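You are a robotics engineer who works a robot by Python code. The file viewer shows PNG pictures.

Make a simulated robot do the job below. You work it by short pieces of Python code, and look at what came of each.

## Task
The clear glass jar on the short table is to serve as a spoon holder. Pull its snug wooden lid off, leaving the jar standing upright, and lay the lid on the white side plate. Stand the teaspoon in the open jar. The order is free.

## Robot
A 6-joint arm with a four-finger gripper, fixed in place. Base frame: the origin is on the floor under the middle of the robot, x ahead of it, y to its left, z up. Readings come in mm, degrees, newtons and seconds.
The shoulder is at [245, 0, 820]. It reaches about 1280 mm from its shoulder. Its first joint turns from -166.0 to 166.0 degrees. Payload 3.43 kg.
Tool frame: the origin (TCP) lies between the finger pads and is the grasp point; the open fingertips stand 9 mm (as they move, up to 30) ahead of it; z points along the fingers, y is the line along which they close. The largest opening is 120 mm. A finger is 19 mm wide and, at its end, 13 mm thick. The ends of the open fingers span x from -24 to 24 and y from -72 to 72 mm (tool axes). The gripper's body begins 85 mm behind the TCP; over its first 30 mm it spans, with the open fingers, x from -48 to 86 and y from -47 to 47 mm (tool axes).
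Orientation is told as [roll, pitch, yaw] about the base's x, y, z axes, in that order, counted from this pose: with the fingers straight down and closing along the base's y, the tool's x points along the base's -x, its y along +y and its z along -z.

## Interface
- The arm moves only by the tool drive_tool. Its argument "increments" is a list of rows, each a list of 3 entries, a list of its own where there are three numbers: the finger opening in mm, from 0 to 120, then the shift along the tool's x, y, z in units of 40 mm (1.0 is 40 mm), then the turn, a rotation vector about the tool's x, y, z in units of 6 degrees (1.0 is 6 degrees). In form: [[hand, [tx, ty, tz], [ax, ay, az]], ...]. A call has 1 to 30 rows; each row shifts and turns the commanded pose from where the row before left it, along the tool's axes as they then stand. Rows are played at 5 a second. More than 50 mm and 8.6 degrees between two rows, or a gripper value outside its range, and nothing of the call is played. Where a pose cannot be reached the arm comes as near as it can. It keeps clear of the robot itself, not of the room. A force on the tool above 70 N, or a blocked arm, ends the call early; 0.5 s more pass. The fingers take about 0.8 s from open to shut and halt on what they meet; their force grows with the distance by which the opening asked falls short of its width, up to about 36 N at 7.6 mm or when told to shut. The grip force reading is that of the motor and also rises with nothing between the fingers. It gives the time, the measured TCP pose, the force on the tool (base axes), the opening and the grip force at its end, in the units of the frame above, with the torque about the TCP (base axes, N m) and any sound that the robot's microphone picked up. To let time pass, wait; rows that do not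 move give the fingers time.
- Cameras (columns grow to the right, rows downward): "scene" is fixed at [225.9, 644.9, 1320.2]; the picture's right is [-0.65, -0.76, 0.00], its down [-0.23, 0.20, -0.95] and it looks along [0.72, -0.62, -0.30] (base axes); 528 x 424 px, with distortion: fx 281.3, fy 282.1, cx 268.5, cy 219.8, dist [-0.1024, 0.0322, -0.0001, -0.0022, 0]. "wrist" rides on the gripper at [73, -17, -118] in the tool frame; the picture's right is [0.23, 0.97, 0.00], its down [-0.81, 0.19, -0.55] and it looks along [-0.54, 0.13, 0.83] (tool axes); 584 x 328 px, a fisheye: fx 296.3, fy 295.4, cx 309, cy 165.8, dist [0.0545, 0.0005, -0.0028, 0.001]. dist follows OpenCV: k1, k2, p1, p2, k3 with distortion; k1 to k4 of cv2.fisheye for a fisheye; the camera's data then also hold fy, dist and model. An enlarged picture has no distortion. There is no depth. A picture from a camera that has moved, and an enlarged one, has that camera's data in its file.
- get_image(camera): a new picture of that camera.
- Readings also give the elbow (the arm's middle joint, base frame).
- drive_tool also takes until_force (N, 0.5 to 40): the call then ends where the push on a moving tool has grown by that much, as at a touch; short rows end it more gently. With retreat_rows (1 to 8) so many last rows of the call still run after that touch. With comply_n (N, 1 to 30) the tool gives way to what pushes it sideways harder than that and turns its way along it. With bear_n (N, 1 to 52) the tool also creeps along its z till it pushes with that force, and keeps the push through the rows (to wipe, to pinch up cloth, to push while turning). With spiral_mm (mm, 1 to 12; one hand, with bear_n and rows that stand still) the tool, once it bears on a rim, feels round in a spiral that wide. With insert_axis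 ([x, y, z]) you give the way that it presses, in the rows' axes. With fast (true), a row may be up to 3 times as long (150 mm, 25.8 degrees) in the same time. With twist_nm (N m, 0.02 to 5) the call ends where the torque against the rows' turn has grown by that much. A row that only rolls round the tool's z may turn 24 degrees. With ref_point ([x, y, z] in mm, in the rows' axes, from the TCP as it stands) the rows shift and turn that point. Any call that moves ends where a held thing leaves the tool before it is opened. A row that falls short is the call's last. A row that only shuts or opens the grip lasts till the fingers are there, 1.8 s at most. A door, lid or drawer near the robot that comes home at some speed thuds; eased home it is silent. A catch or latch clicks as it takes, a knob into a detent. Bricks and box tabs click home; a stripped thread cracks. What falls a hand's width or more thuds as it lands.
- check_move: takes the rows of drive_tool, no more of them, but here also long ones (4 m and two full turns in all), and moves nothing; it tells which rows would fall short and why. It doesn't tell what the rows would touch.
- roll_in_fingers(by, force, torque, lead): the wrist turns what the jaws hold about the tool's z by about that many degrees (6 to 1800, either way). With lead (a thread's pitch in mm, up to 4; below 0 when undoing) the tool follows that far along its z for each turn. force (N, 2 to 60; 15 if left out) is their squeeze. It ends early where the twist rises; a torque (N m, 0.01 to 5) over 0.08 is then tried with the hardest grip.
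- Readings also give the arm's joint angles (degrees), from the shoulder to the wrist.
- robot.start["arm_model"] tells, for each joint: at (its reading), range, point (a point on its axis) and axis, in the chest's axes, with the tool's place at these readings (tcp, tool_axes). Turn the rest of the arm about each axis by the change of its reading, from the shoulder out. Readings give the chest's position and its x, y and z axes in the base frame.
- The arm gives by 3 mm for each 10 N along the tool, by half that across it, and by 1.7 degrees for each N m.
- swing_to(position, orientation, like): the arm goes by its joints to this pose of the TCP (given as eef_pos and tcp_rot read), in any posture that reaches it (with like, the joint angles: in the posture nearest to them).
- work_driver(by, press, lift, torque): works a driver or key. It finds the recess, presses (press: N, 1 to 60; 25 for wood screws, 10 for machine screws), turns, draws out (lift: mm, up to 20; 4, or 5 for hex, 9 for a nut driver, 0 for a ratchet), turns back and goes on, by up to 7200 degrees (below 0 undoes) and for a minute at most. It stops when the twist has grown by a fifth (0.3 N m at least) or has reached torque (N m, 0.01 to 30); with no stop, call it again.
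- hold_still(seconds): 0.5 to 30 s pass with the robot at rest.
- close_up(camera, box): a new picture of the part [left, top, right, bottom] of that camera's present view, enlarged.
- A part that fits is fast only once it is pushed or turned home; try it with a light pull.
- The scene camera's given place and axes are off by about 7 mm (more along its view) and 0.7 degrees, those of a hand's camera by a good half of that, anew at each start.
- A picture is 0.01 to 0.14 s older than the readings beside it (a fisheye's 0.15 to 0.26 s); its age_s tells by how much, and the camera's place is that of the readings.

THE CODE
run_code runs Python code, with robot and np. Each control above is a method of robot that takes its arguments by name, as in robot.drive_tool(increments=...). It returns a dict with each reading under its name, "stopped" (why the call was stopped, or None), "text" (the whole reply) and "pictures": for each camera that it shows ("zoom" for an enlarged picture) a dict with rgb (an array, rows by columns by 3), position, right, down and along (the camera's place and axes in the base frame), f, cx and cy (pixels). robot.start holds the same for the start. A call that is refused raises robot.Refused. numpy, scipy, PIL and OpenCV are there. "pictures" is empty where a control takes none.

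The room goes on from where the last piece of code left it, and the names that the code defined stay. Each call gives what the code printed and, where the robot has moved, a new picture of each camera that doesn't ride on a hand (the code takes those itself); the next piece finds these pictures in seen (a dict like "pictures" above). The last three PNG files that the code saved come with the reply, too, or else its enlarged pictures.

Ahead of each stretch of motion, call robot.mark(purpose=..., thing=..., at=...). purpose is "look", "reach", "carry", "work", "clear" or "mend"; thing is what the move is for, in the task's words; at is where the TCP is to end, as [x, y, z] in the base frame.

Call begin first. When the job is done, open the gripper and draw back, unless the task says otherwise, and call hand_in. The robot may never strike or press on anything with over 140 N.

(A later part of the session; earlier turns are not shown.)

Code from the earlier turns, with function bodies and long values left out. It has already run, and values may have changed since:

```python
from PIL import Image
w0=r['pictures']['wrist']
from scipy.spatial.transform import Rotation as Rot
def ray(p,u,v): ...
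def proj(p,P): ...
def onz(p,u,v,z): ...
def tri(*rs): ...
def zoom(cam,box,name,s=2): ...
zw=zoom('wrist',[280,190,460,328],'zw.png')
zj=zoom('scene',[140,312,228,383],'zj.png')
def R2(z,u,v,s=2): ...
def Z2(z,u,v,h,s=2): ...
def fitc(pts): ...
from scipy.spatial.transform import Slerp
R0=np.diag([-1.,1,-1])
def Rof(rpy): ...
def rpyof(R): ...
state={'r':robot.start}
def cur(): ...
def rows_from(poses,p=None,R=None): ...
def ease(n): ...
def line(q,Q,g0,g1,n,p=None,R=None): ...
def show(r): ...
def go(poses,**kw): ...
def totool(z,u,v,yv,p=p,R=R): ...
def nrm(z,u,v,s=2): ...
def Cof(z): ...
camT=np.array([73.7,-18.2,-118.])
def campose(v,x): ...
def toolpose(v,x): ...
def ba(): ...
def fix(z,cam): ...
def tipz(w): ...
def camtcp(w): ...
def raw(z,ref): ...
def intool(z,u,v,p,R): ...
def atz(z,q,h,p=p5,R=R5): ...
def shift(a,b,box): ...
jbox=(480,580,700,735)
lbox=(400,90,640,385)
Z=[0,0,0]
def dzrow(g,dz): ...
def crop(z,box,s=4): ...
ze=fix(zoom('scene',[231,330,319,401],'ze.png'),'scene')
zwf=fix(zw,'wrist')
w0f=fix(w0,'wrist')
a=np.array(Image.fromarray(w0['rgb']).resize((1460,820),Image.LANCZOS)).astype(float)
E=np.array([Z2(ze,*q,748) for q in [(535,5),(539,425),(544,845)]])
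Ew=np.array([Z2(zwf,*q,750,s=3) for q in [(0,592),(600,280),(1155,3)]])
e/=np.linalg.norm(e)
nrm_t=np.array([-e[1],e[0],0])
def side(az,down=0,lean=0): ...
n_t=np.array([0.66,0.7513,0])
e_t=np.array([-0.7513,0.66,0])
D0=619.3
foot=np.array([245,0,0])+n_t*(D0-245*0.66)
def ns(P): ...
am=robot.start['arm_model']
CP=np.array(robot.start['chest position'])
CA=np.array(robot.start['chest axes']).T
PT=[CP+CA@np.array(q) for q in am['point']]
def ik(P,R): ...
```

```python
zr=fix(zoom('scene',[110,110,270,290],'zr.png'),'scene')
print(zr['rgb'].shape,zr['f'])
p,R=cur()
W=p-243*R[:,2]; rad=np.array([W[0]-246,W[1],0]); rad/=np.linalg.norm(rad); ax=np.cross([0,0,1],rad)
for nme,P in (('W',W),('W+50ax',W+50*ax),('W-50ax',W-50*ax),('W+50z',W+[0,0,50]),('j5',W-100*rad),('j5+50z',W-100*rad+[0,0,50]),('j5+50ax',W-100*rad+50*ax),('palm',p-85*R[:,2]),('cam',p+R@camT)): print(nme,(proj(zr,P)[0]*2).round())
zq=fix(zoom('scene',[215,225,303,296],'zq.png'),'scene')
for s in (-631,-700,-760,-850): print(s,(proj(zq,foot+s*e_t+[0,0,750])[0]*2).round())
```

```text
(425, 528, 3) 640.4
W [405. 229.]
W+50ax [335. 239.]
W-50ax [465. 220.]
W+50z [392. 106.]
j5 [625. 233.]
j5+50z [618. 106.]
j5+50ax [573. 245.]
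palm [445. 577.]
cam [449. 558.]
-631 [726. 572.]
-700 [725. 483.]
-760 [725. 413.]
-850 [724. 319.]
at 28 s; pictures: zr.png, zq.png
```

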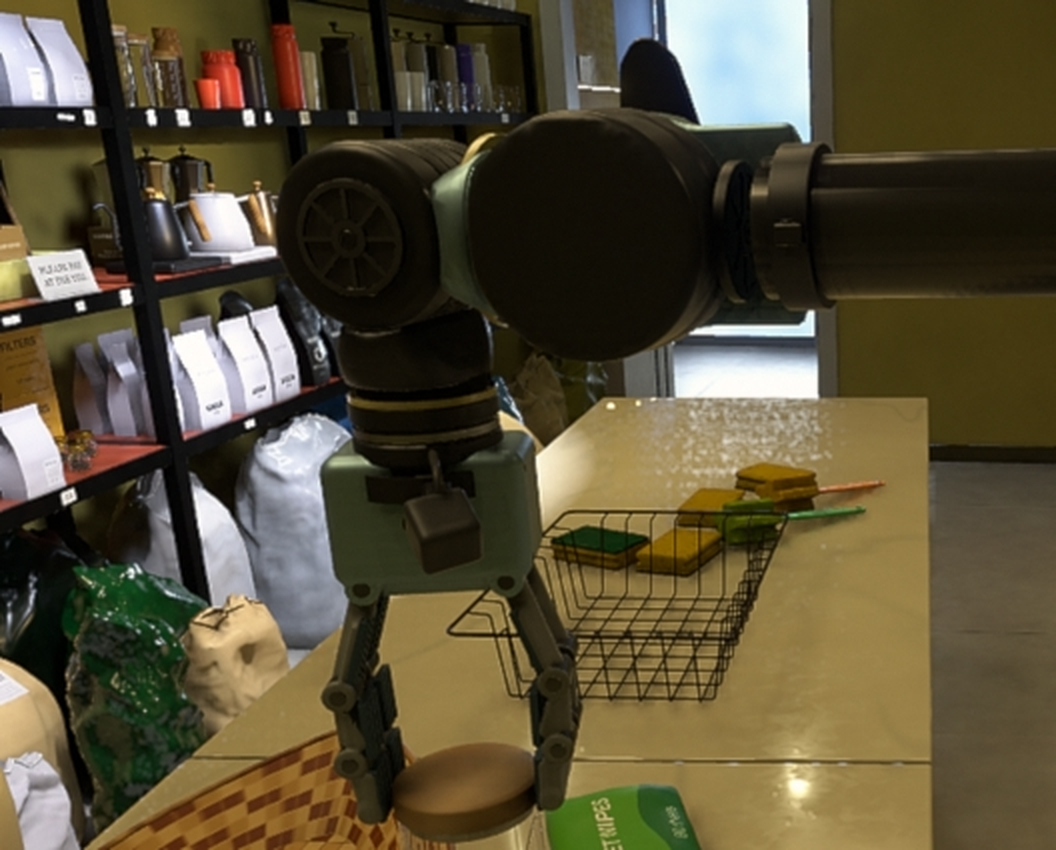

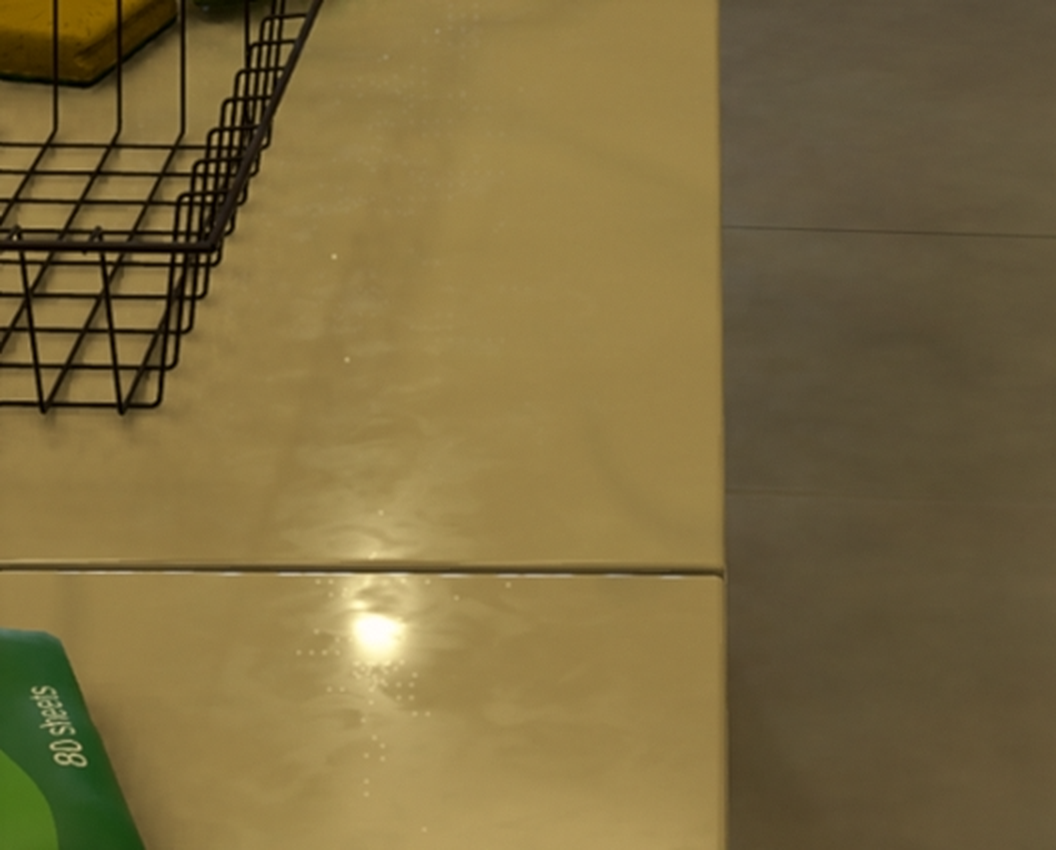

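```python
p,R=cur(); Rv=Rof([0,0,-32])
ps=line([787.6,440.3,897],Rv,60,60,6)+[(60,np.array([787.6,440.3,z]),Rv) for z in (892,889.5,888.3,888.3)]+[(100,np.array([787.6,440.3,888.3]),Rv)]
robot.mark(purpose='mend',thing='glass jar',at=[787.6,440.3,888.3])
r=go(ps)
zs18=fix(zoom('scene',[140,312,228,383],'zs18.png'),'scene'); print('jar',shift(zj,zs18,jbox),'lid',shift(zj,zs18,lbox))
zw18=fix(zoom('wrist',[215,45,405,255],'zw18.png'),'wrist')
```

```text
{'stopped': None, 'clock': 30.8, 'eef_pos': [785.7, 438.8, 890.3], 'tcp_rot': [0.0, -0.4, -32.2], 'ft_force': [0.2, -0.3, -0.3], 'moment': [0.01, 0.01, -0.02], 'gripper_width': 99.9, 'finger_force': 0.1, 'joint angles': [-40.0, 19.6, 0.0, 109.3, -0.9, 89.3, 72.2]}
['mean force: [0.43, -0.11, -1.14]', "joints allow a turn about the tool's z of: [100.0, -240.0]"]
jar (11.0, 3.0, 0.97) lid (10.0, 2.5, 0.92)
at 31 s; pictures: scene, zs18.png, zw18.png
```

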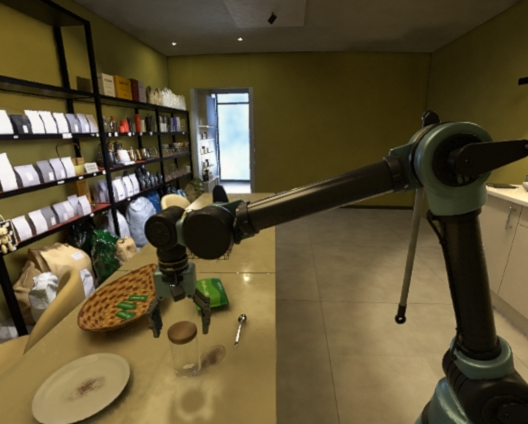

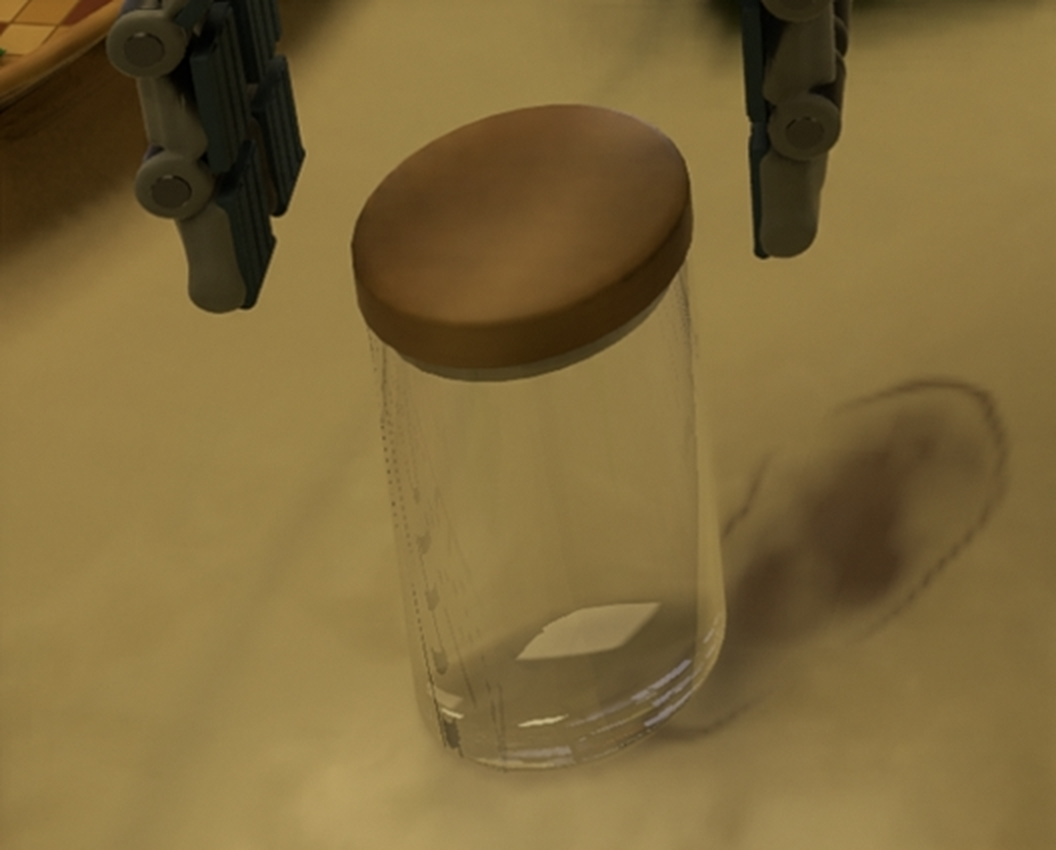

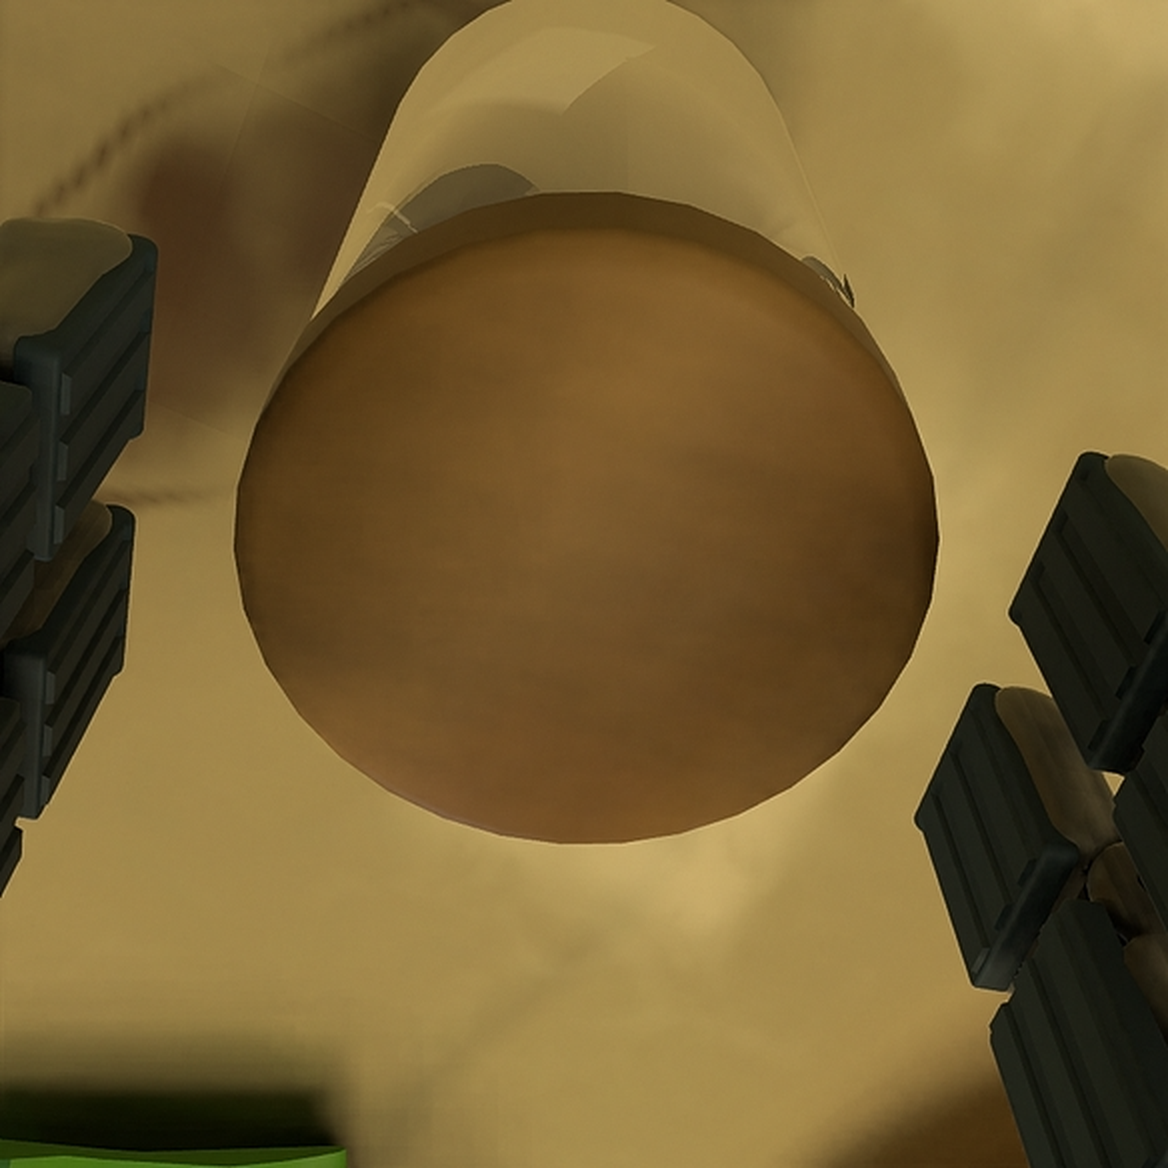

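```python
lt=[(234,548),(243,608),(268,668),(300,717),(345,762),(412,805),(485,832),(560,843),(622,843),(690,832),(775,797),(840,748),(905,663),(930,610),(939,540),(932,480)]
c=fitc([Z2(zw18,*q,868) for q in lt]); print(c); JC=c[0][:2].copy()
def handpts(g):
    P=[]
    tz=tipz(g)
    for sy in (-1,1):
        for x in (-25,0,25):
            for z in np.linspace(tz-30,tz+1,4):
                for y in (g/2,g/2+14): P.append([x,sy*y,z])
            for z in np.linspace(tz-70,tz-30,4):
                for y in (g/2,g/2+23): P.append([x,sy*y,z])
    for x in (-48,0,48):
        for y in (-47,0,47):
            for z in (-85,-120,-160): P.append([x,y,z])
    for y in (-40,5):
        for z in (-100,-135): P+= [[60,y,z],[92,y,z]]
    return np.array(P,float)
def clear(ps,jtop=870):
    out=[]
    for g,q,Q in ps:
        P=handpts(g)@Q.T+q
        dr=np.linalg.norm(P[:,:2]-JC,axis=1)-35; dz=P[:,2]-jtop
        dj=np.where(dz>0,np.hypot(np.maximum(dr,0),dz),dr).min()
        out.append((round(dj),round(P[:,2].min()-750)))
    return out
def resample(fn,maxd=45,maxa=8.0,N=600,emin=0.45):
    S=np.linspace(0,1,N); Pp=[fn(s) for s in S]
    cost=[max(np.linalg.norm(b[1]-a[1])/maxd,Rot.from_matrix(a[2].T@b[2]).magnitude()*180/np.pi/maxa) for a,b in zip(Pp,Pp[1:])]
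    C=np.r_[0,np.cumsum(cost)]; n=int(np.ceil(C[-1]+2*(1-emin)))
    w=np.ones(n); w[0]=w[-1]=emin; t=np.cumsum(w)/w.sum()*C[-1]
    return [fn(float(np.interp(x,C,S))) for x in t]
def sm(s,a,b):
    u=np.clip((s-a)/(b-a),0,1); return u*u*(3-2*u)
p,R=cur(); print(ik(p,R))
Rg=side(0,3); Pg=np.r_[JC,819]-4*Rg[:,2]; print(Pg,ik(Pg,Rg))
def FKrot(j1,j5,j6,j7):
    return Rot.from_euler('z',-j1,degrees=True).as_matrix()@Rot.from_euler('x',j5,degrees=True).as_matrix()@Rot.from_euler('y',j6-90,degrees=True).as_matrix()@R0@Rot.from_euler('z',j7,degrees=True).as_matrix()
def ikf(P,R):
    W=np.array(P)-243*R[:,2]; az=np.arctan2(W[1],W[0]-246)
    Rr=Rot.from_euler('z',-az).as_matrix()@R; z=Rr[:,2]; j6=np.degrees(np.arccos(z[0])); j5=np.degrees(np.arctan2(z[1],-z[2]))
    B=Rot.from_euler('x',j5,degrees=True).as_matrix()@Rot.from_euler('y',j6-90,degrees=True).as_matrix()@R0
    M=B.T@Rr; return np.array([-np.degrees(az),j5,j6,np.degrees(np.arctan2(M[1,0],M[0,0]))])
qa,qb=ikf(p,R),ikf(Pg,Rg)
from scipy.interpolate import PchipInterpolator
Ppre=Pg-28*Rg[:,2]+[0,0,18]
cp=PchipInterpolator([0,.2,.55,.8,1],[p,p+[-2,0,42],p+[-30,0,48],Pg+[-48,0,80],Ppre])
def fn(s):
    u=np.clip(s/0.92,0,1); v=np.clip((s-.1)/.88,0,1); v=.5*v+.5*v*v*(3-2*v)
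    q=qa+(qb-qa)*np.array([v,v,v,u]); return (100+20*sm(s,0,.3),cp(s),FKrot(*q))
ps=resample(fn); print(len(ps)); print(clear(ps))
for g,q,Q in ps[::2]: print(q.round(),ik(q,Q))
print(robot.check_move(increments=rows_from(ps))['text'])
```

```text
(array([787.4, 437.5,  35.4]), np.float64(0.2))
[-39.  21. 110.  -0.  90.  71.]
[783.41 437.5  819.21] [-56.  32. 158. -86.  56. -92.]
29
[(16, 126), (25, 140), (37, 152), (46, 159), (50, 162), (52, 161), (51, 159), (50, 155), (48, 151), (45, 146), (43, 142), (41, 138), (39, 135), (38, 133), (37, 129), (35, 125), (33, 121), (32, 116), (32, 110), (33, 105), (35, 101), (36, 97), (37, 94), (38, 92), (38, 92), (38, 91), (35, 83), (32, 65), (29, 45)]
[786. 439. 896.] [-39.  21. 109.  -0.  90.  68.]
[785. 439. 920.] [-39.  20. 106.  -1.  90.  52.]
[784. 439. 932.] [-41.  19. 105.  -6.  88.  39.]
[781. 439. 934.] [-44.  17. 106. -12.  86.  27.]
[777. 439. 936.] [-46.  16. 108. -19.  84.  16.]
[771. 439. 937.] [-49.  15. 110. -27.  82.   6.]
[764. 439. 938.] [-52.  13. 112. -34.  80.  -5.]
[758. 439. 938.] [-54.  13. 115. -42.  79. -15.]
[753. 439. 937.] [-57.  12. 119. -50.  77. -26.]
[747. 438. 931.] [-58.  12. 124. -57.  75. -37.]
[740. 438. 920.] [-60.  13. 130. -64.  73. -49.]
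[736. 438. 907.] [-61.  15. 136. -70.  71. -61.]
[736. 438. 893.] [-61.  18. 142. -76.  67. -74.]
[740. 438. 875.] [-61.  22. 148. -82.  64. -86.]
[755. 438. 839.] [-59.  28. 157. -86.  59. -92.]
every row is in reach
at 31 s; pictures: scene
```

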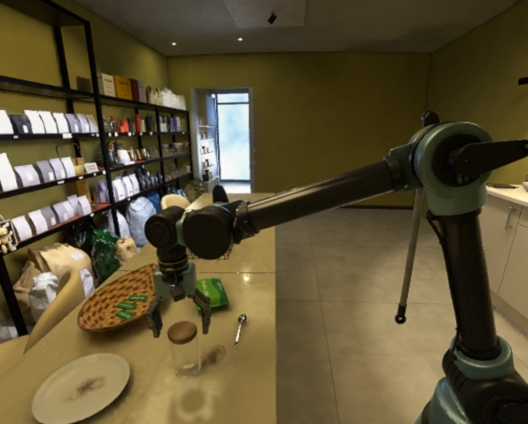

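```python
robot.mark(purpose='reach',thing='glass jar',at=[782,438,819])
r=go(ps)
wv=robot.get_image(camera='wrist')['pictures']['wrist']; print(camtcp(wv)[0])
zw19=fix(zoom('wrist',[150,0,470,320],'zw19.png'),'wrist')
zs19=fix(zoom('scene',[130,290,330,424],'zs19.png'),'scene')
```

```text
{'stopped': None, 'clock': 37.1, 'eef_pos': [756.7, 435.7, 838.5], 'tcp_rot': [-6.3, 86.9, 173.7], 'ft_force': [-0.2, 0.5, -0.5], 'moment': [0.01, 0.0, -0.02], 'gripper_width': 120.1, 'finger_force': 0.0, 'joint angles': [-59.4, 27.5, 0.0, 156.4, -87.4, 59.4, -91.0]}
["joints allow a turn about the tool's z of: [260.0, -80.0]"]
[755.95 434.78 836.95]
at 37 s; pictures: scene, zw19.png, zs19.png
```

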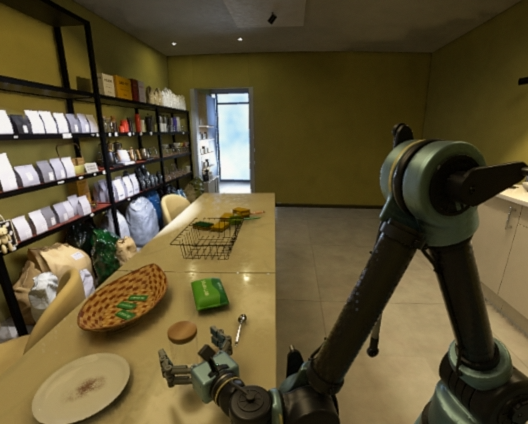

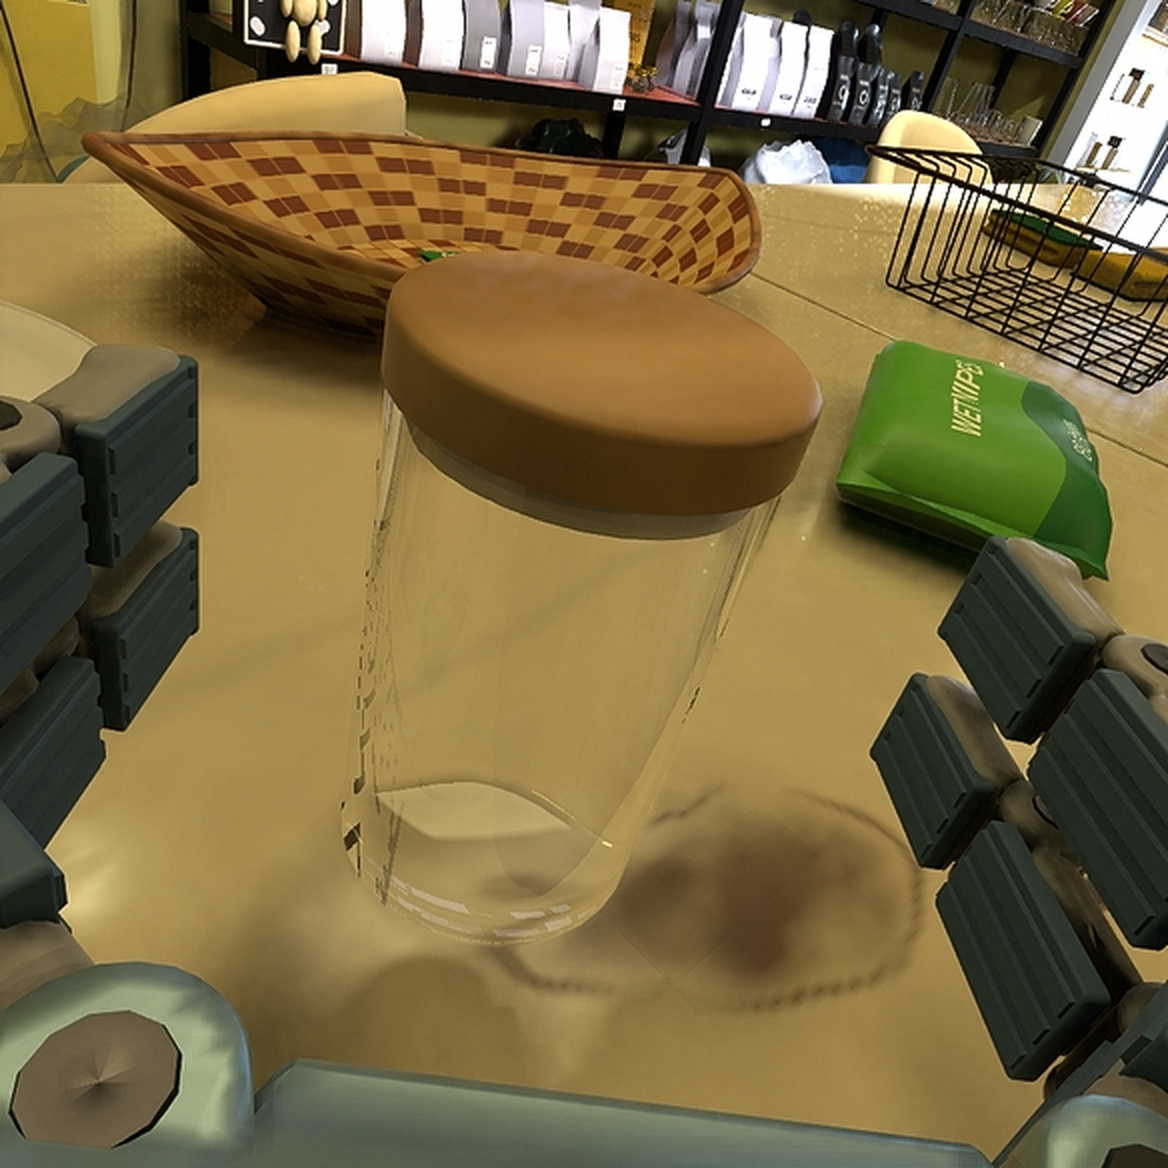

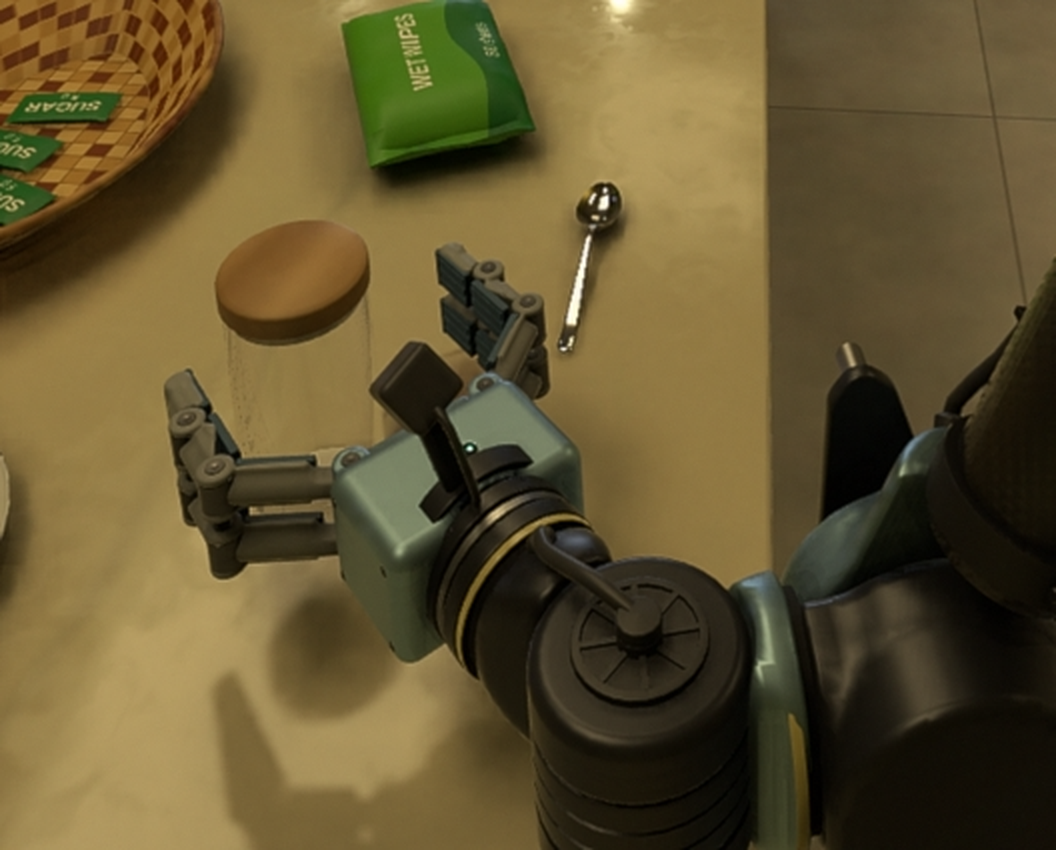

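```python
lb=[(385,385),(410,420),(470,462),(540,493),(620,511),(700,516),(760,505),(790,483)]
ltp=[(388,305),(405,275),(450,256),(520,251),(600,261),(690,286),(760,322),(805,365),(820,400)]
pb=[(415,440),(470,485),(540,518),(620,536),(690,538),(740,523)]
for h in (854,856,858,860): print(h,'low edge',fitc([Z2(zw19,*q,h) for q in lb]))
for h in (866,868,870): print(h,'top',fitc([Z2(zw19,*q,h) for q in ltp]))
for h in (848,850,852): print(h,'plug',fitc([Z2(zw19,*q,h) for q in pb]))
jb2=[(345,850),(375,895),(420,925),(480,943),(540,940),(590,918)]
for h in (750,753): print(h,'foot',fitc([Z2(zw19,*q,h) for q in jb2]))
print(cur()[1])
```

```text
854 low edge (array([795.6, 436.5,  36.9]), np.float64(0.3))
856 low edge (array([790.9, 437. ,  35.7]), np.float64(0.3))
858 low edge (array([786.1, 437.5,  34.5]), np.float64(0.3))
860 low edge (array([781.4, 438. ,  33.3]), np.float64(0.3))
866 top (array([801.7, 436.1,  37.5]), np.float64(2.1))
868 top (array([795.6, 436.7,  36.1]), np.float64(2.0))
870 top (array([789.5, 437.3,  34.6]), np.float64(1.9))
848 plug (array([795. , 436.1,  33.1]), np.float64(0.3))
850 plug (array([790.7, 436.6,  32.1]), np.float64(0.3))
852 plug (array([786.3, 437. ,  31.2]), np.float64(0.3))
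750 foot (array([789.9, 437.5,  35.5]), np.float64(0.1))
753 foot (array([787.3, 437.8,  34.9]), np.float64(0.1))
[[ 0.05 -0.    1.  ]
 [-0.01 -1.    0.  ]
 [ 1.   -0.01 -0.05]]
at 37 s; pictures: none, as the robot has not moved
```

```python
JC=np.array([786.3,437.6]); Pg=np.r_[JC,819]-6*Rg[:,2]
p,R=cur(); p=(p+camtcp(wv)[0])/2; state['r']=dict(state['r'],eef_pos=list(p))
ps=line(Pg,Rg,120,84,4)+[(50,Pg,Rg)]*2
robot.mark(purpose='reach',thing='glass jar',at=list(Pg))
r=go(ps)
zw20=fix(zoom('wrist',[150,0,470,320],'zw20.png'),'wrist')
wv=robot.get_image(camera='wrist')['pictures']['wrist']; print(camtcp(wv)[0])
```

```text
{'stopped': None, 'clock': 39.0, 'eef_pos': [779.7, 439.0, 819.3], 'tcp_rot': [5.0, 87.0, -175.0], 'ft_force': [0.8, -0.9, 0.8], 'moment': [-0.06, -0.03, 0.03], 'gripper_width': 67.1, 'finger_force': 35.7, 'joint angles': [-57.4, 30.8, 0.0, 157.9, -87.4, 57.3, -91.7]}
['mean force: [0.76, -0.65, 0.41]', "joints allow a turn about the tool's z of: [260.0, -80.0]"]
[778.79 438.86 818.32]
at 39 s; pictures: scene, zw20.png
```

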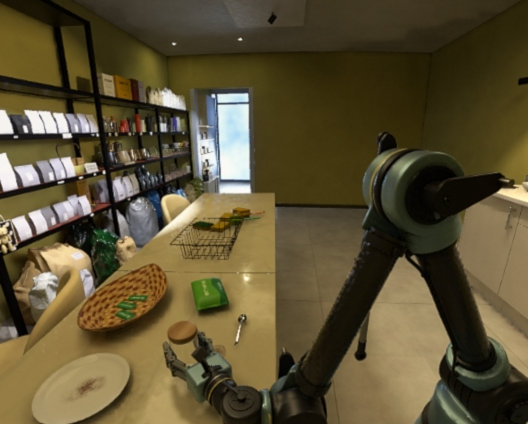

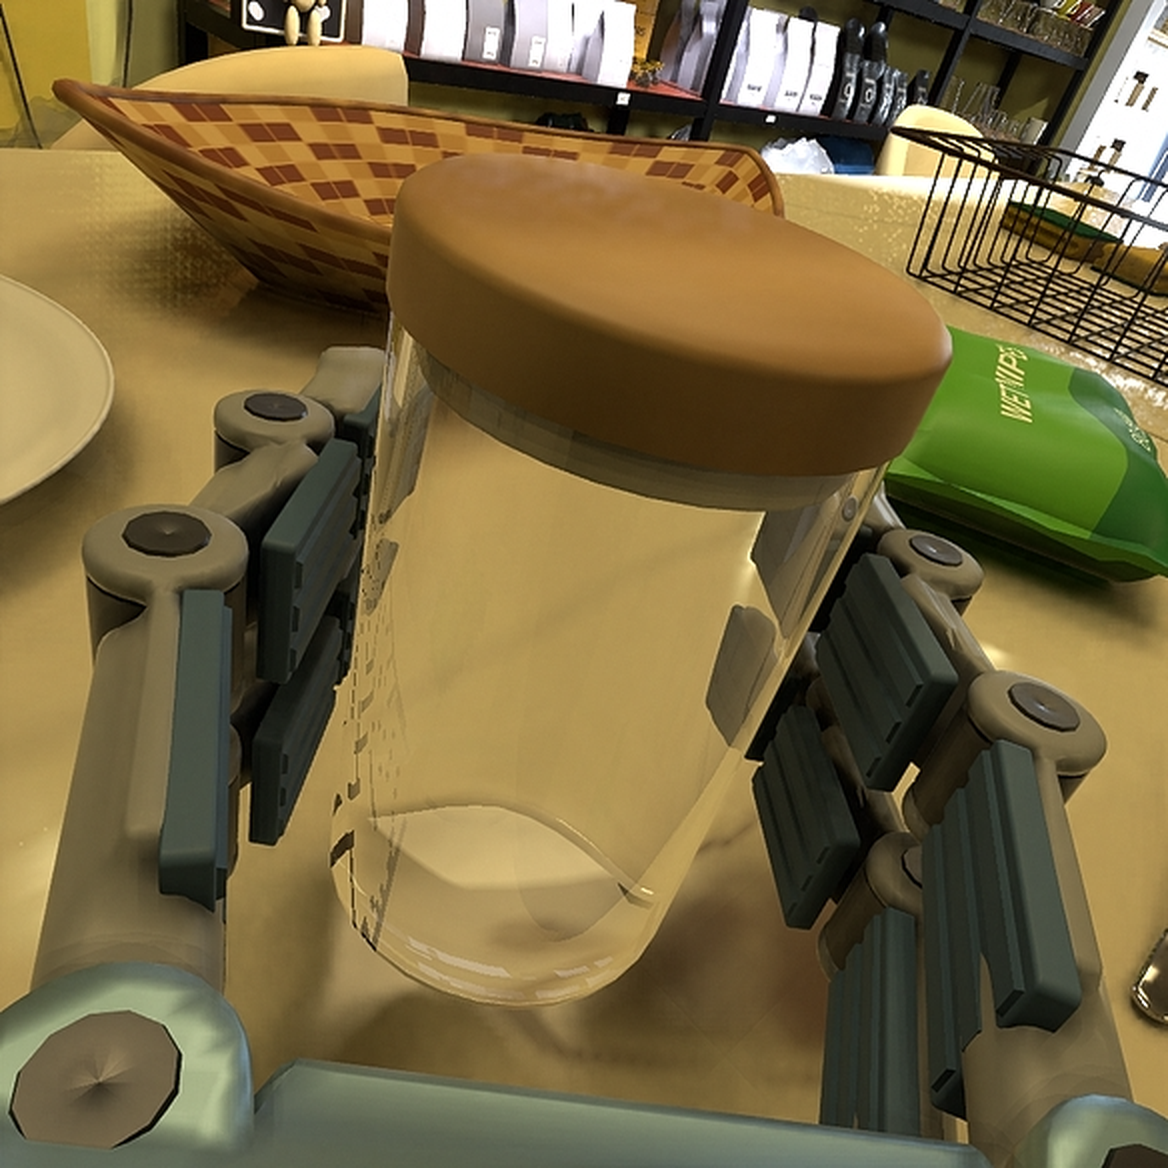

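```python
p,R=cur(); p=(p+camtcp(wv)[0])/2; state['r']=dict(state['r'],eef_pos=list(p)); pg_meas,Rg_meas=p.copy(),R.copy()
a_t=R.T@np.array([0,0,1.]); c_t=R.T@(np.r_[JC,858]-p); c_t[1]=0; print(a_t,c_t)
tilt=Rot.from_rotvec(np.cross([0,0,1],n_t)*6,degrees=True).as_matrix()
Re=tilt@side(-23.3,3)
def edgepose(gap,s=-770,zc=749.5,h=5,Re=Re):
    a=Re@a_t; rad=n_t-(n_t@a)*a; rad/=np.linalg.norm(rad)
    C=foot+s*e_t-gap*n_t+[0,0,zc]
    return C-34.8*rad-h*a-Re@c_t
Pe=edgepose(15); print(Pe,ns(Pe),ik(Pe,Re))
def NS(n,s,z): return foot+n*n_t+s*e_t+[0,0,z]
wp=[p,p+[3,-6,40],NS(150,-300,890),NS(0,-560,880),NS(-78,-720,800),Pe-8*n_t+[0,0,22],Pe]
cp=PchipInterpolator([0,.1,.35,.62,.82,.95,1],wp)
sl=Slerp([0,1],Rot.from_matrix([R,Re]))
def fn(s): return (50,cp(s),sl(float(sm(s,.05,.9))).as_matrix())
ps=resample(fn,maxd=38,emin=.3); print(len(ps))
for g,q,Q in ps:
    H=np.array([ns(x) for x in handpts(67)@Q.T+q]); bad=H[(H[:,2]>732)&(H[:,2]<753)]
    jb_=ns(q+Q@(c_t-108*a_t))
    print(ns(q),ik(q,Q),'hand n at slab level',bad[:,0].max() if len(bad) else None,'foot',jb_)
print(robot.check_move(increments=rows_from(ps))['text'])
H=np.array([ns(x) for x in handpts(67)@Re.T+edgepose(0)]); print('under slab top z',H[H[:,0]>-2][:,2].max())
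```

```text
[ 1.    0.   -0.05] [39.5  0.   5. ]
[1083.25 -202.34  709.27] [ -56.4 -763.3  709.3] [  10.   49.  160.  -71.   15. -114.]
24
[ 224.6 -112.1  830.1] [-56.  30. 157. -86.  57. -92.] hand n at slab level None foot [ 229.4 -117.3  761.2]
[ 220.2 -123.5  864. ] [-55.  26. 152. -86.  56. -92.] hand n at slab level None foot [ 224.8 -128.7  795.2]
[ 208.1 -157.   875.3] [-52.  23. 151. -86.  54. -93.] hand n at slab level None foot [ 212.2 -162.4  806.4]
[ 195.2 -191.7  881.6] [-49.  22. 151. -86.  51. -94.] hand n at slab level None foot [ 198.9 -197.2  812.8]
[ 181.7 -226.5  885.9] [-45.  21. 151. -85.  49. -94.] hand n at slab level None foot [ 185.  -232.1  817.1]
[ 167.5 -261.1  888.7] [-41.  20. 150. -85.  46. -95.] hand n at slab level None foot [ 170.3 -266.9  819.9]
[ 152.2 -295.4  890. ] [-37.  19. 150. -85.  44. -96.] hand n at slab level None foot [ 154.5 -301.3  821.1]
[ 135.3 -328.9  889.8] [-33.  19. 151. -84.  42. -96.] hand n at slab level None foot [ 136.9 -335.   820.9]
[ 117.  -361.7  889.3] [-30.  18. 151. -84.  39. -97.] hand n at slab level None foot [ 118.1 -367.8  820.4]
[  97.9 -394.   888.5] [-26.  18. 151. -83.  37. -98.] hand n at slab level None foot [  98.5 -400.3  819.6]
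[  78.6 -426.2  887.5] [-22.  18. 151. -82.  34. -99.] hand n at slab level None foot [  78.6 -432.5  818.6]
[  59.1 -458.2  886.2] [ -18.   18.  151.  -82.   31. -100.] hand n at slab level None foot [  58.6 -464.7  817.3]
[  39.7 -490.4  884.6] [ -14.   19.  151.  -81.   29. -102.] hand n at slab level None foot [  38.7 -496.9  815.7]
[  20.7 -522.7  882.7] [ -10.   20.  151.  -80.   26. -103.] hand n at slab level None foot [  19.2 -529.2  813.8]
[   2.5 -555.4  880.4] [  -6.   21.  151.  -79.   24. -105.] hand n at slab level None foot [   0.4 -562.   811.5]
[ -15.4 -588.   875.1] [  -3.   22.  151.  -77.   22. -106.] hand n at slab level None foot [ -18.  -594.6  806.3]
[ -33.3 -619.3  864.8] [   1.   24.  151.  -76.   20. -108.] hand n at slab level None foot [ -36.3 -625.9  796. ]
[ -50.4 -649.6  850.8] [   4.   27.  152.  -74.   18. -110.] hand n at slab level None foot [ -53.9 -656.2  782.1]
[ -65.7 -679.2  833.6] [   7.   30.  154.  -72.   16. -112.] hand n at slab level None foot [ -69.5 -685.8  764.8]
[ -76.7 -707.9  812.1] [   9.   34.  155.  -71.   15. -114.] hand n at slab level None foot [ -80.9 -714.4  743.3]
[ -75.7 -732.9  784.4] [  10.   38.  156.  -70.   14. -115.] hand n at slab level -25.2 foot [ -80.2 -739.4  715.7]
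[ -69.4 -753.7  753.9] [  10.   43.  157.  -70.   14. -115.] hand n at slab level -15.9 foot [ -73.9 -760.3  685.2]
[ -60.7 -764.6  719.6] [  10.   48.  159.  -70.   14. -115.] hand n at slab level -4.2 foot [ -65.3 -771.1  650.9]
[ -56.4 -763.3  709.3] [  10.   49.  160.  -71.   15. -114.] hand n at slab level -26.5 foot [ -60.9 -769.9  640.6]
every row is in reach
under slab top z 732.0
at 39 s; pictures: scene
```

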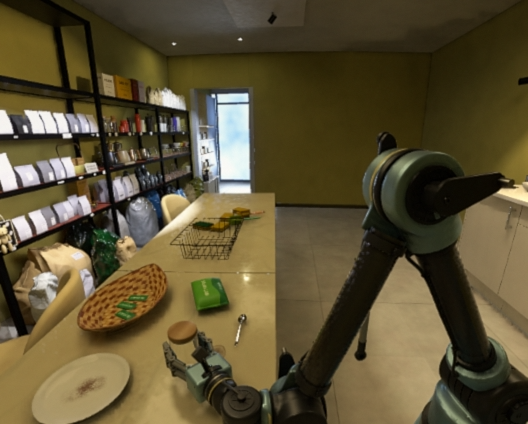

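```python
Pe=edgepose(28,h=6.5)
wp=[p,p+[3,-6,40],NS(150,-300,890),NS(0,-550,880),NS(-80,-710,805),Pe-8*n_t+[0,0,25],Pe]
cp=PchipInterpolator([0,.1,.35,.62,.82,.95,1],wp)
ps=resample(fn,maxd=38,emin=.3); print(len(ps))
for g,q,Q in ps[-6:]:
    H=np.array([ns(x) for x in handpts(67)@Q.T+q]); bad=H[(H[:,2]>725)&(H[:,2]<760)]
    print(ns(q),'hand n at slab level',bad[:,0].max() if len(bad) else None)
ck=robot.check_move(increments=rows_from(ps))['text']; print(ck)
if ck.startswith('every'):
    robot.mark(purpose='carry',thing='glass jar',at=list(Pe))
    r=go(ps+[(50,Pe,Re)]*2)
    wv=robot.get_image(camera='wrist')['pictures']['wrist']; print(camtcp(wv)[0],Pe)
    zw21=fix(zoom('wrist',[130,0,450,320],'zw21.png'),'wrist')
    zs21=fix(zoom('scene',[245,235,333,306],'zs21.png'),'scene')
```

```text
24
[ -68.8 -676.5  830.6] hand n at slab level None
[ -79.1 -705.4  809.1] hand n at slab level None
[ -81.6 -732.   782.9] hand n at slab level -31.1
[ -80.3 -754.7  753.1] hand n at slab level -26.8
[ -73.5 -764.7  718.2] hand n at slab level -17.0
[ -69.5 -763.3  707.8] hand n at slab level -13.0
every row is in reach
{'stopped': None, 'clock': 44.6, 'eef_pos': [1075.8, -209.3, 707.9], 'tcp_rot': [49.1, 82.3, -154.4], 'ft_force': [0.4, 0.4, -2.8], 'moment': [0.06, 0.01, 0.01], 'gripper_width': 67.1, 'finger_force': 35.5, 'joint angles': [10.7, 47.2, 0.0, 161.0, -71.7, 13.6, -113.3]}
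['mean force: [-0.05, 0.03, -2.98]', "joints allow a turn about the tool's z of: [290.0, -60.0]"]
[1075.83 -210.76  706.45] [1074.57 -212.21  707.78]
at 45 s; pictures: scene, zw21.png, zs21.png
```

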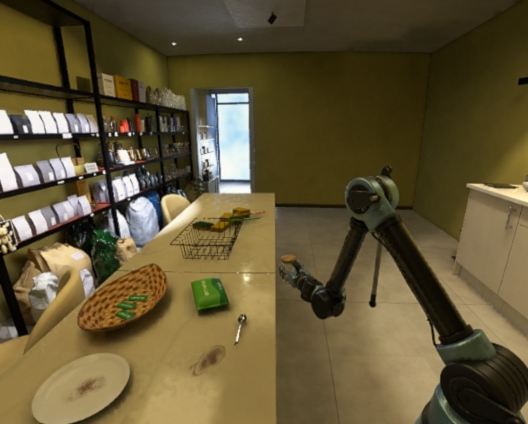

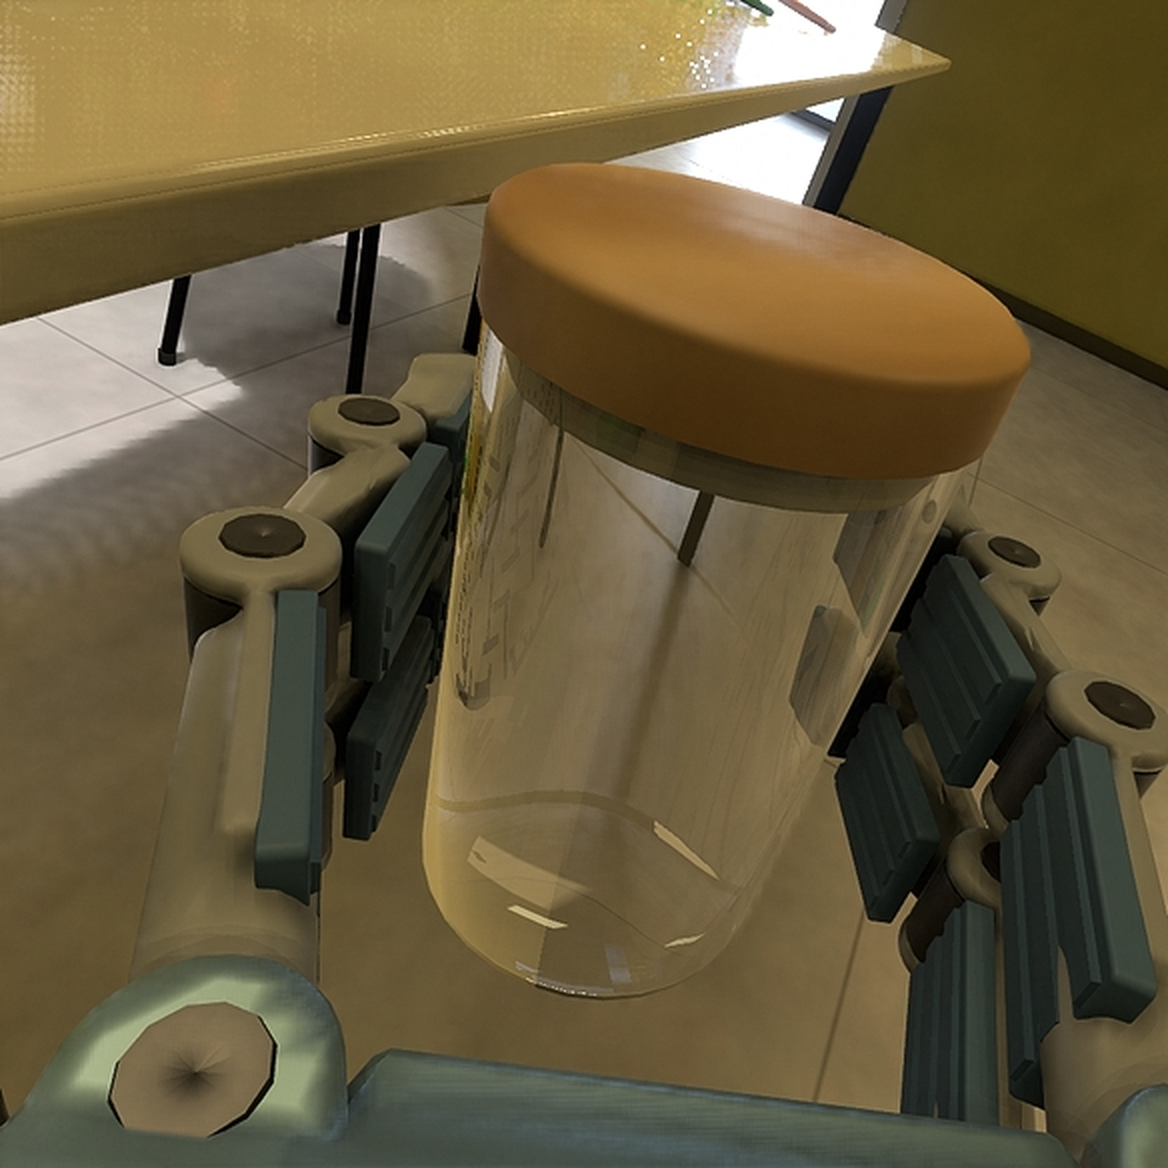

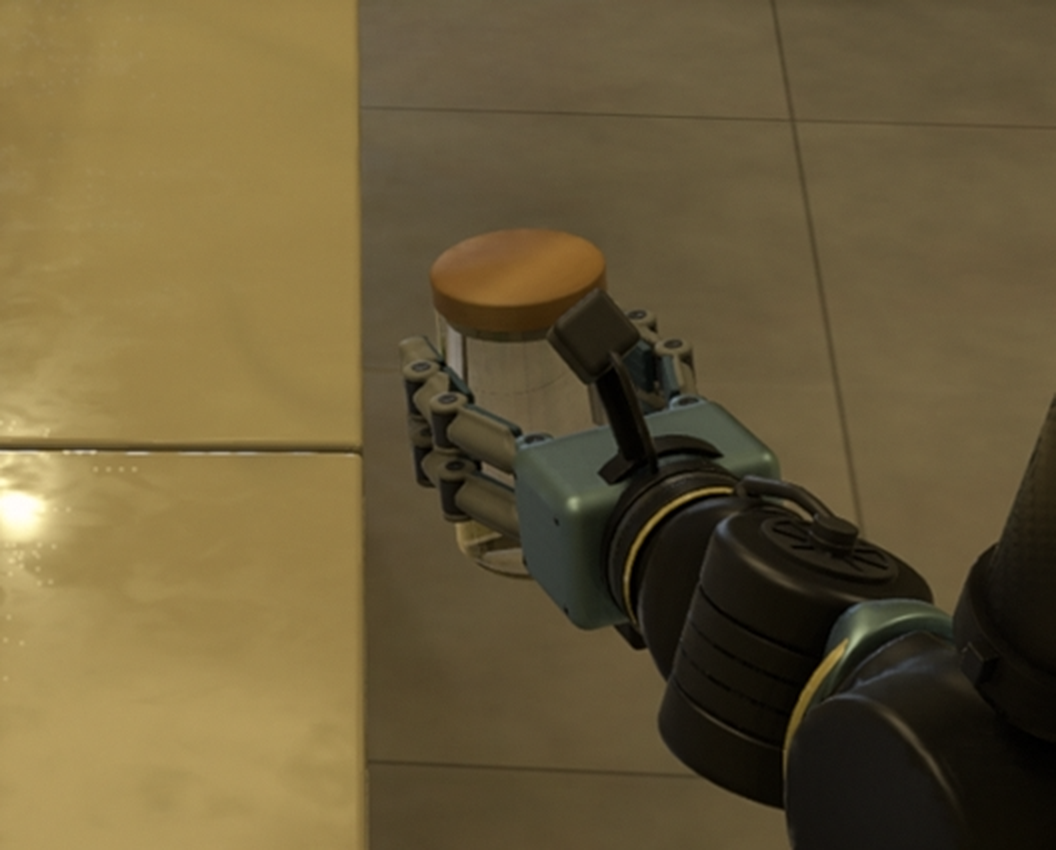

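```python
def onface(z,q,nn=0):
    o,d=R2(z,*q); return ns(o+d*(D0+nn-o@n_t)/(d@n_t))
for q in [(0,222),(350,160),(600,112),(0,324),(380,220),(610,162)]: print(q,onface(zw21,q))
pw,Rw=camtcp(wv)
print('edge from scene',ns(Z2(zs21,360,300,749)))
lb=[(480,305),(510,350),(580,400),(660,440),(740,466),(830,478),(910,476),(975,460)]
for h in (38,39.5,41):
    Q=[]
    for q in lb:
        o,d=intool(zw21,*q,pw,Rw); t=(h-o@a_t)/(d@a_t); Q.append(o+d*t)
    Q=np.array(Q); print(h,fitc(Q[:,1:]))
a=Rw@a_t; rad=n_t-(n_t@a)*a; rad/=np.linalg.norm(rad)
print('lid lower edge, table side',ns(pw+Rw@c_t+34.8*rad),'tilt',np.degrees(np.arcsin(a@n_t)))
for P in ([25,-47,-38],[25,-56,-38],[25,-47,-3],[25,-54,-3],[24,-46,27],[24,-34,27],[48,-47,-85]): print(P,ns(pw+Rw@np.array(P)))
```

```text
(0, 222) [   0.  -717.7  746.3]
(350, 160) [   0.  -770.9  747.1]
(600, 112) [   0.  -862.3  749.2]
(0, 324) [   0.  -716.3  736.5]
(380, 220) [   0.  -780.3  737.2]
(610, 162) [   0.  -877.6  737.1]
edge from scene [   1.6 -755.1  749. ]
38 (array([ 1.5, 12.8, 36.6]), np.float64(0.8))
39.5 (array([ 0.9,  8.2, 35.2]), np.float64(0.8))
41 (array([ 0.2,  3.7, 33.9]), np.float64(0.8))
lid lower edge, table side [ -26.7 -770.1  741.7] tilt 5.722360133279871
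[25, -47, -38] [ -31.8 -713.8  729.9]
[25, -56, -38] [ -23.3 -711.   729. ]
[25, -47, -3] [ -21.1 -747.   726.9]
[25, -54, -3] [ -14.5 -744.8  726.2]
[24, -46, 27] [ -13.  -775.7  723.4]
[24, -34, 27] [ -24.3 -779.5  724.6]
[48, -47, -85] [ -43.4 -670.4  756.7]
at 45 s; pictures: none, as the robot has not moved
```

```python
def brows(ds,g=50):
    _,R=cur(); return [[g,[float(x) for x in R.T@np.array(d,float)/40],Z] for d in ds]
def fns(r):
    t=[l for l in r['text'].split('\n') if l.startswith('mean force')]
    f=np.array(eval(t[0].split(':')[1])) if t else np.array(r['ft_force'])
    m=np.array(r['moment']); print('F n,e,z',np.round([f@n_t,f@e_t,f[2]],1),'M n,e,z',np.round([m@n_t,m@e_t,m[2]],2),'pos',ns(r['eef_pos']),'tilt',round(np.degrees(np.arcsin((Rof(r['tcp_rot'])@a_t)@n_t)),1))
up=np.array([0,0,1.])
robot.mark(purpose='work',thing='wooden lid',at=list(edgepose(0,h=6.5)))
r=robot.drive_tool(increments=brows([5*n_t+.25*up]*4+[2*n_t]*7),until_force=4); state['r']=r; show(r); fns(r)
zw22=fix(zoom('wrist',[170,20,450,250],'zw22.png'),'wrist')
zs22=fix(zoom('scene',[255,245,311,290],'zs22.png'),'scene')
```

```text
{'stopped': "stopped in row 11: the force on the tool changed by as much as was asked; the commanded pose now lies on the row's line, as far along as the tool got", 'clock': 47.3, 'eef_pos': [1093.3, -188.5, 707.7], 'tcp_rot': [48.2, 82.6, -155.1], 'ft_force': [-2.1, -2.3, -2.5], 'moment': [0.08, -0.06, -0.03], 'gripper_width': 67.1, 'finger_force': 36.0, 'joint angles': [8.4, 47.8, 0.0, 159.5, -74.3, 15.7, -110.4]}
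["joints allow a turn about the tool's z of: [280.0, -60.0]", 'heard: pop', "stopped in row 11: the force on the tool changed by as much as was asked; the commanded pose now lies on the row's line, as far along as the tool got"]
F n,e,z [-3.1  0.1 -2.5] M n,e,z [ 0.01 -0.1  -0.03] pos [ -39.3 -761.7  707.7] tilt 5.6
at 47 s; pictures: scene, zw22.png, zs22.png
```

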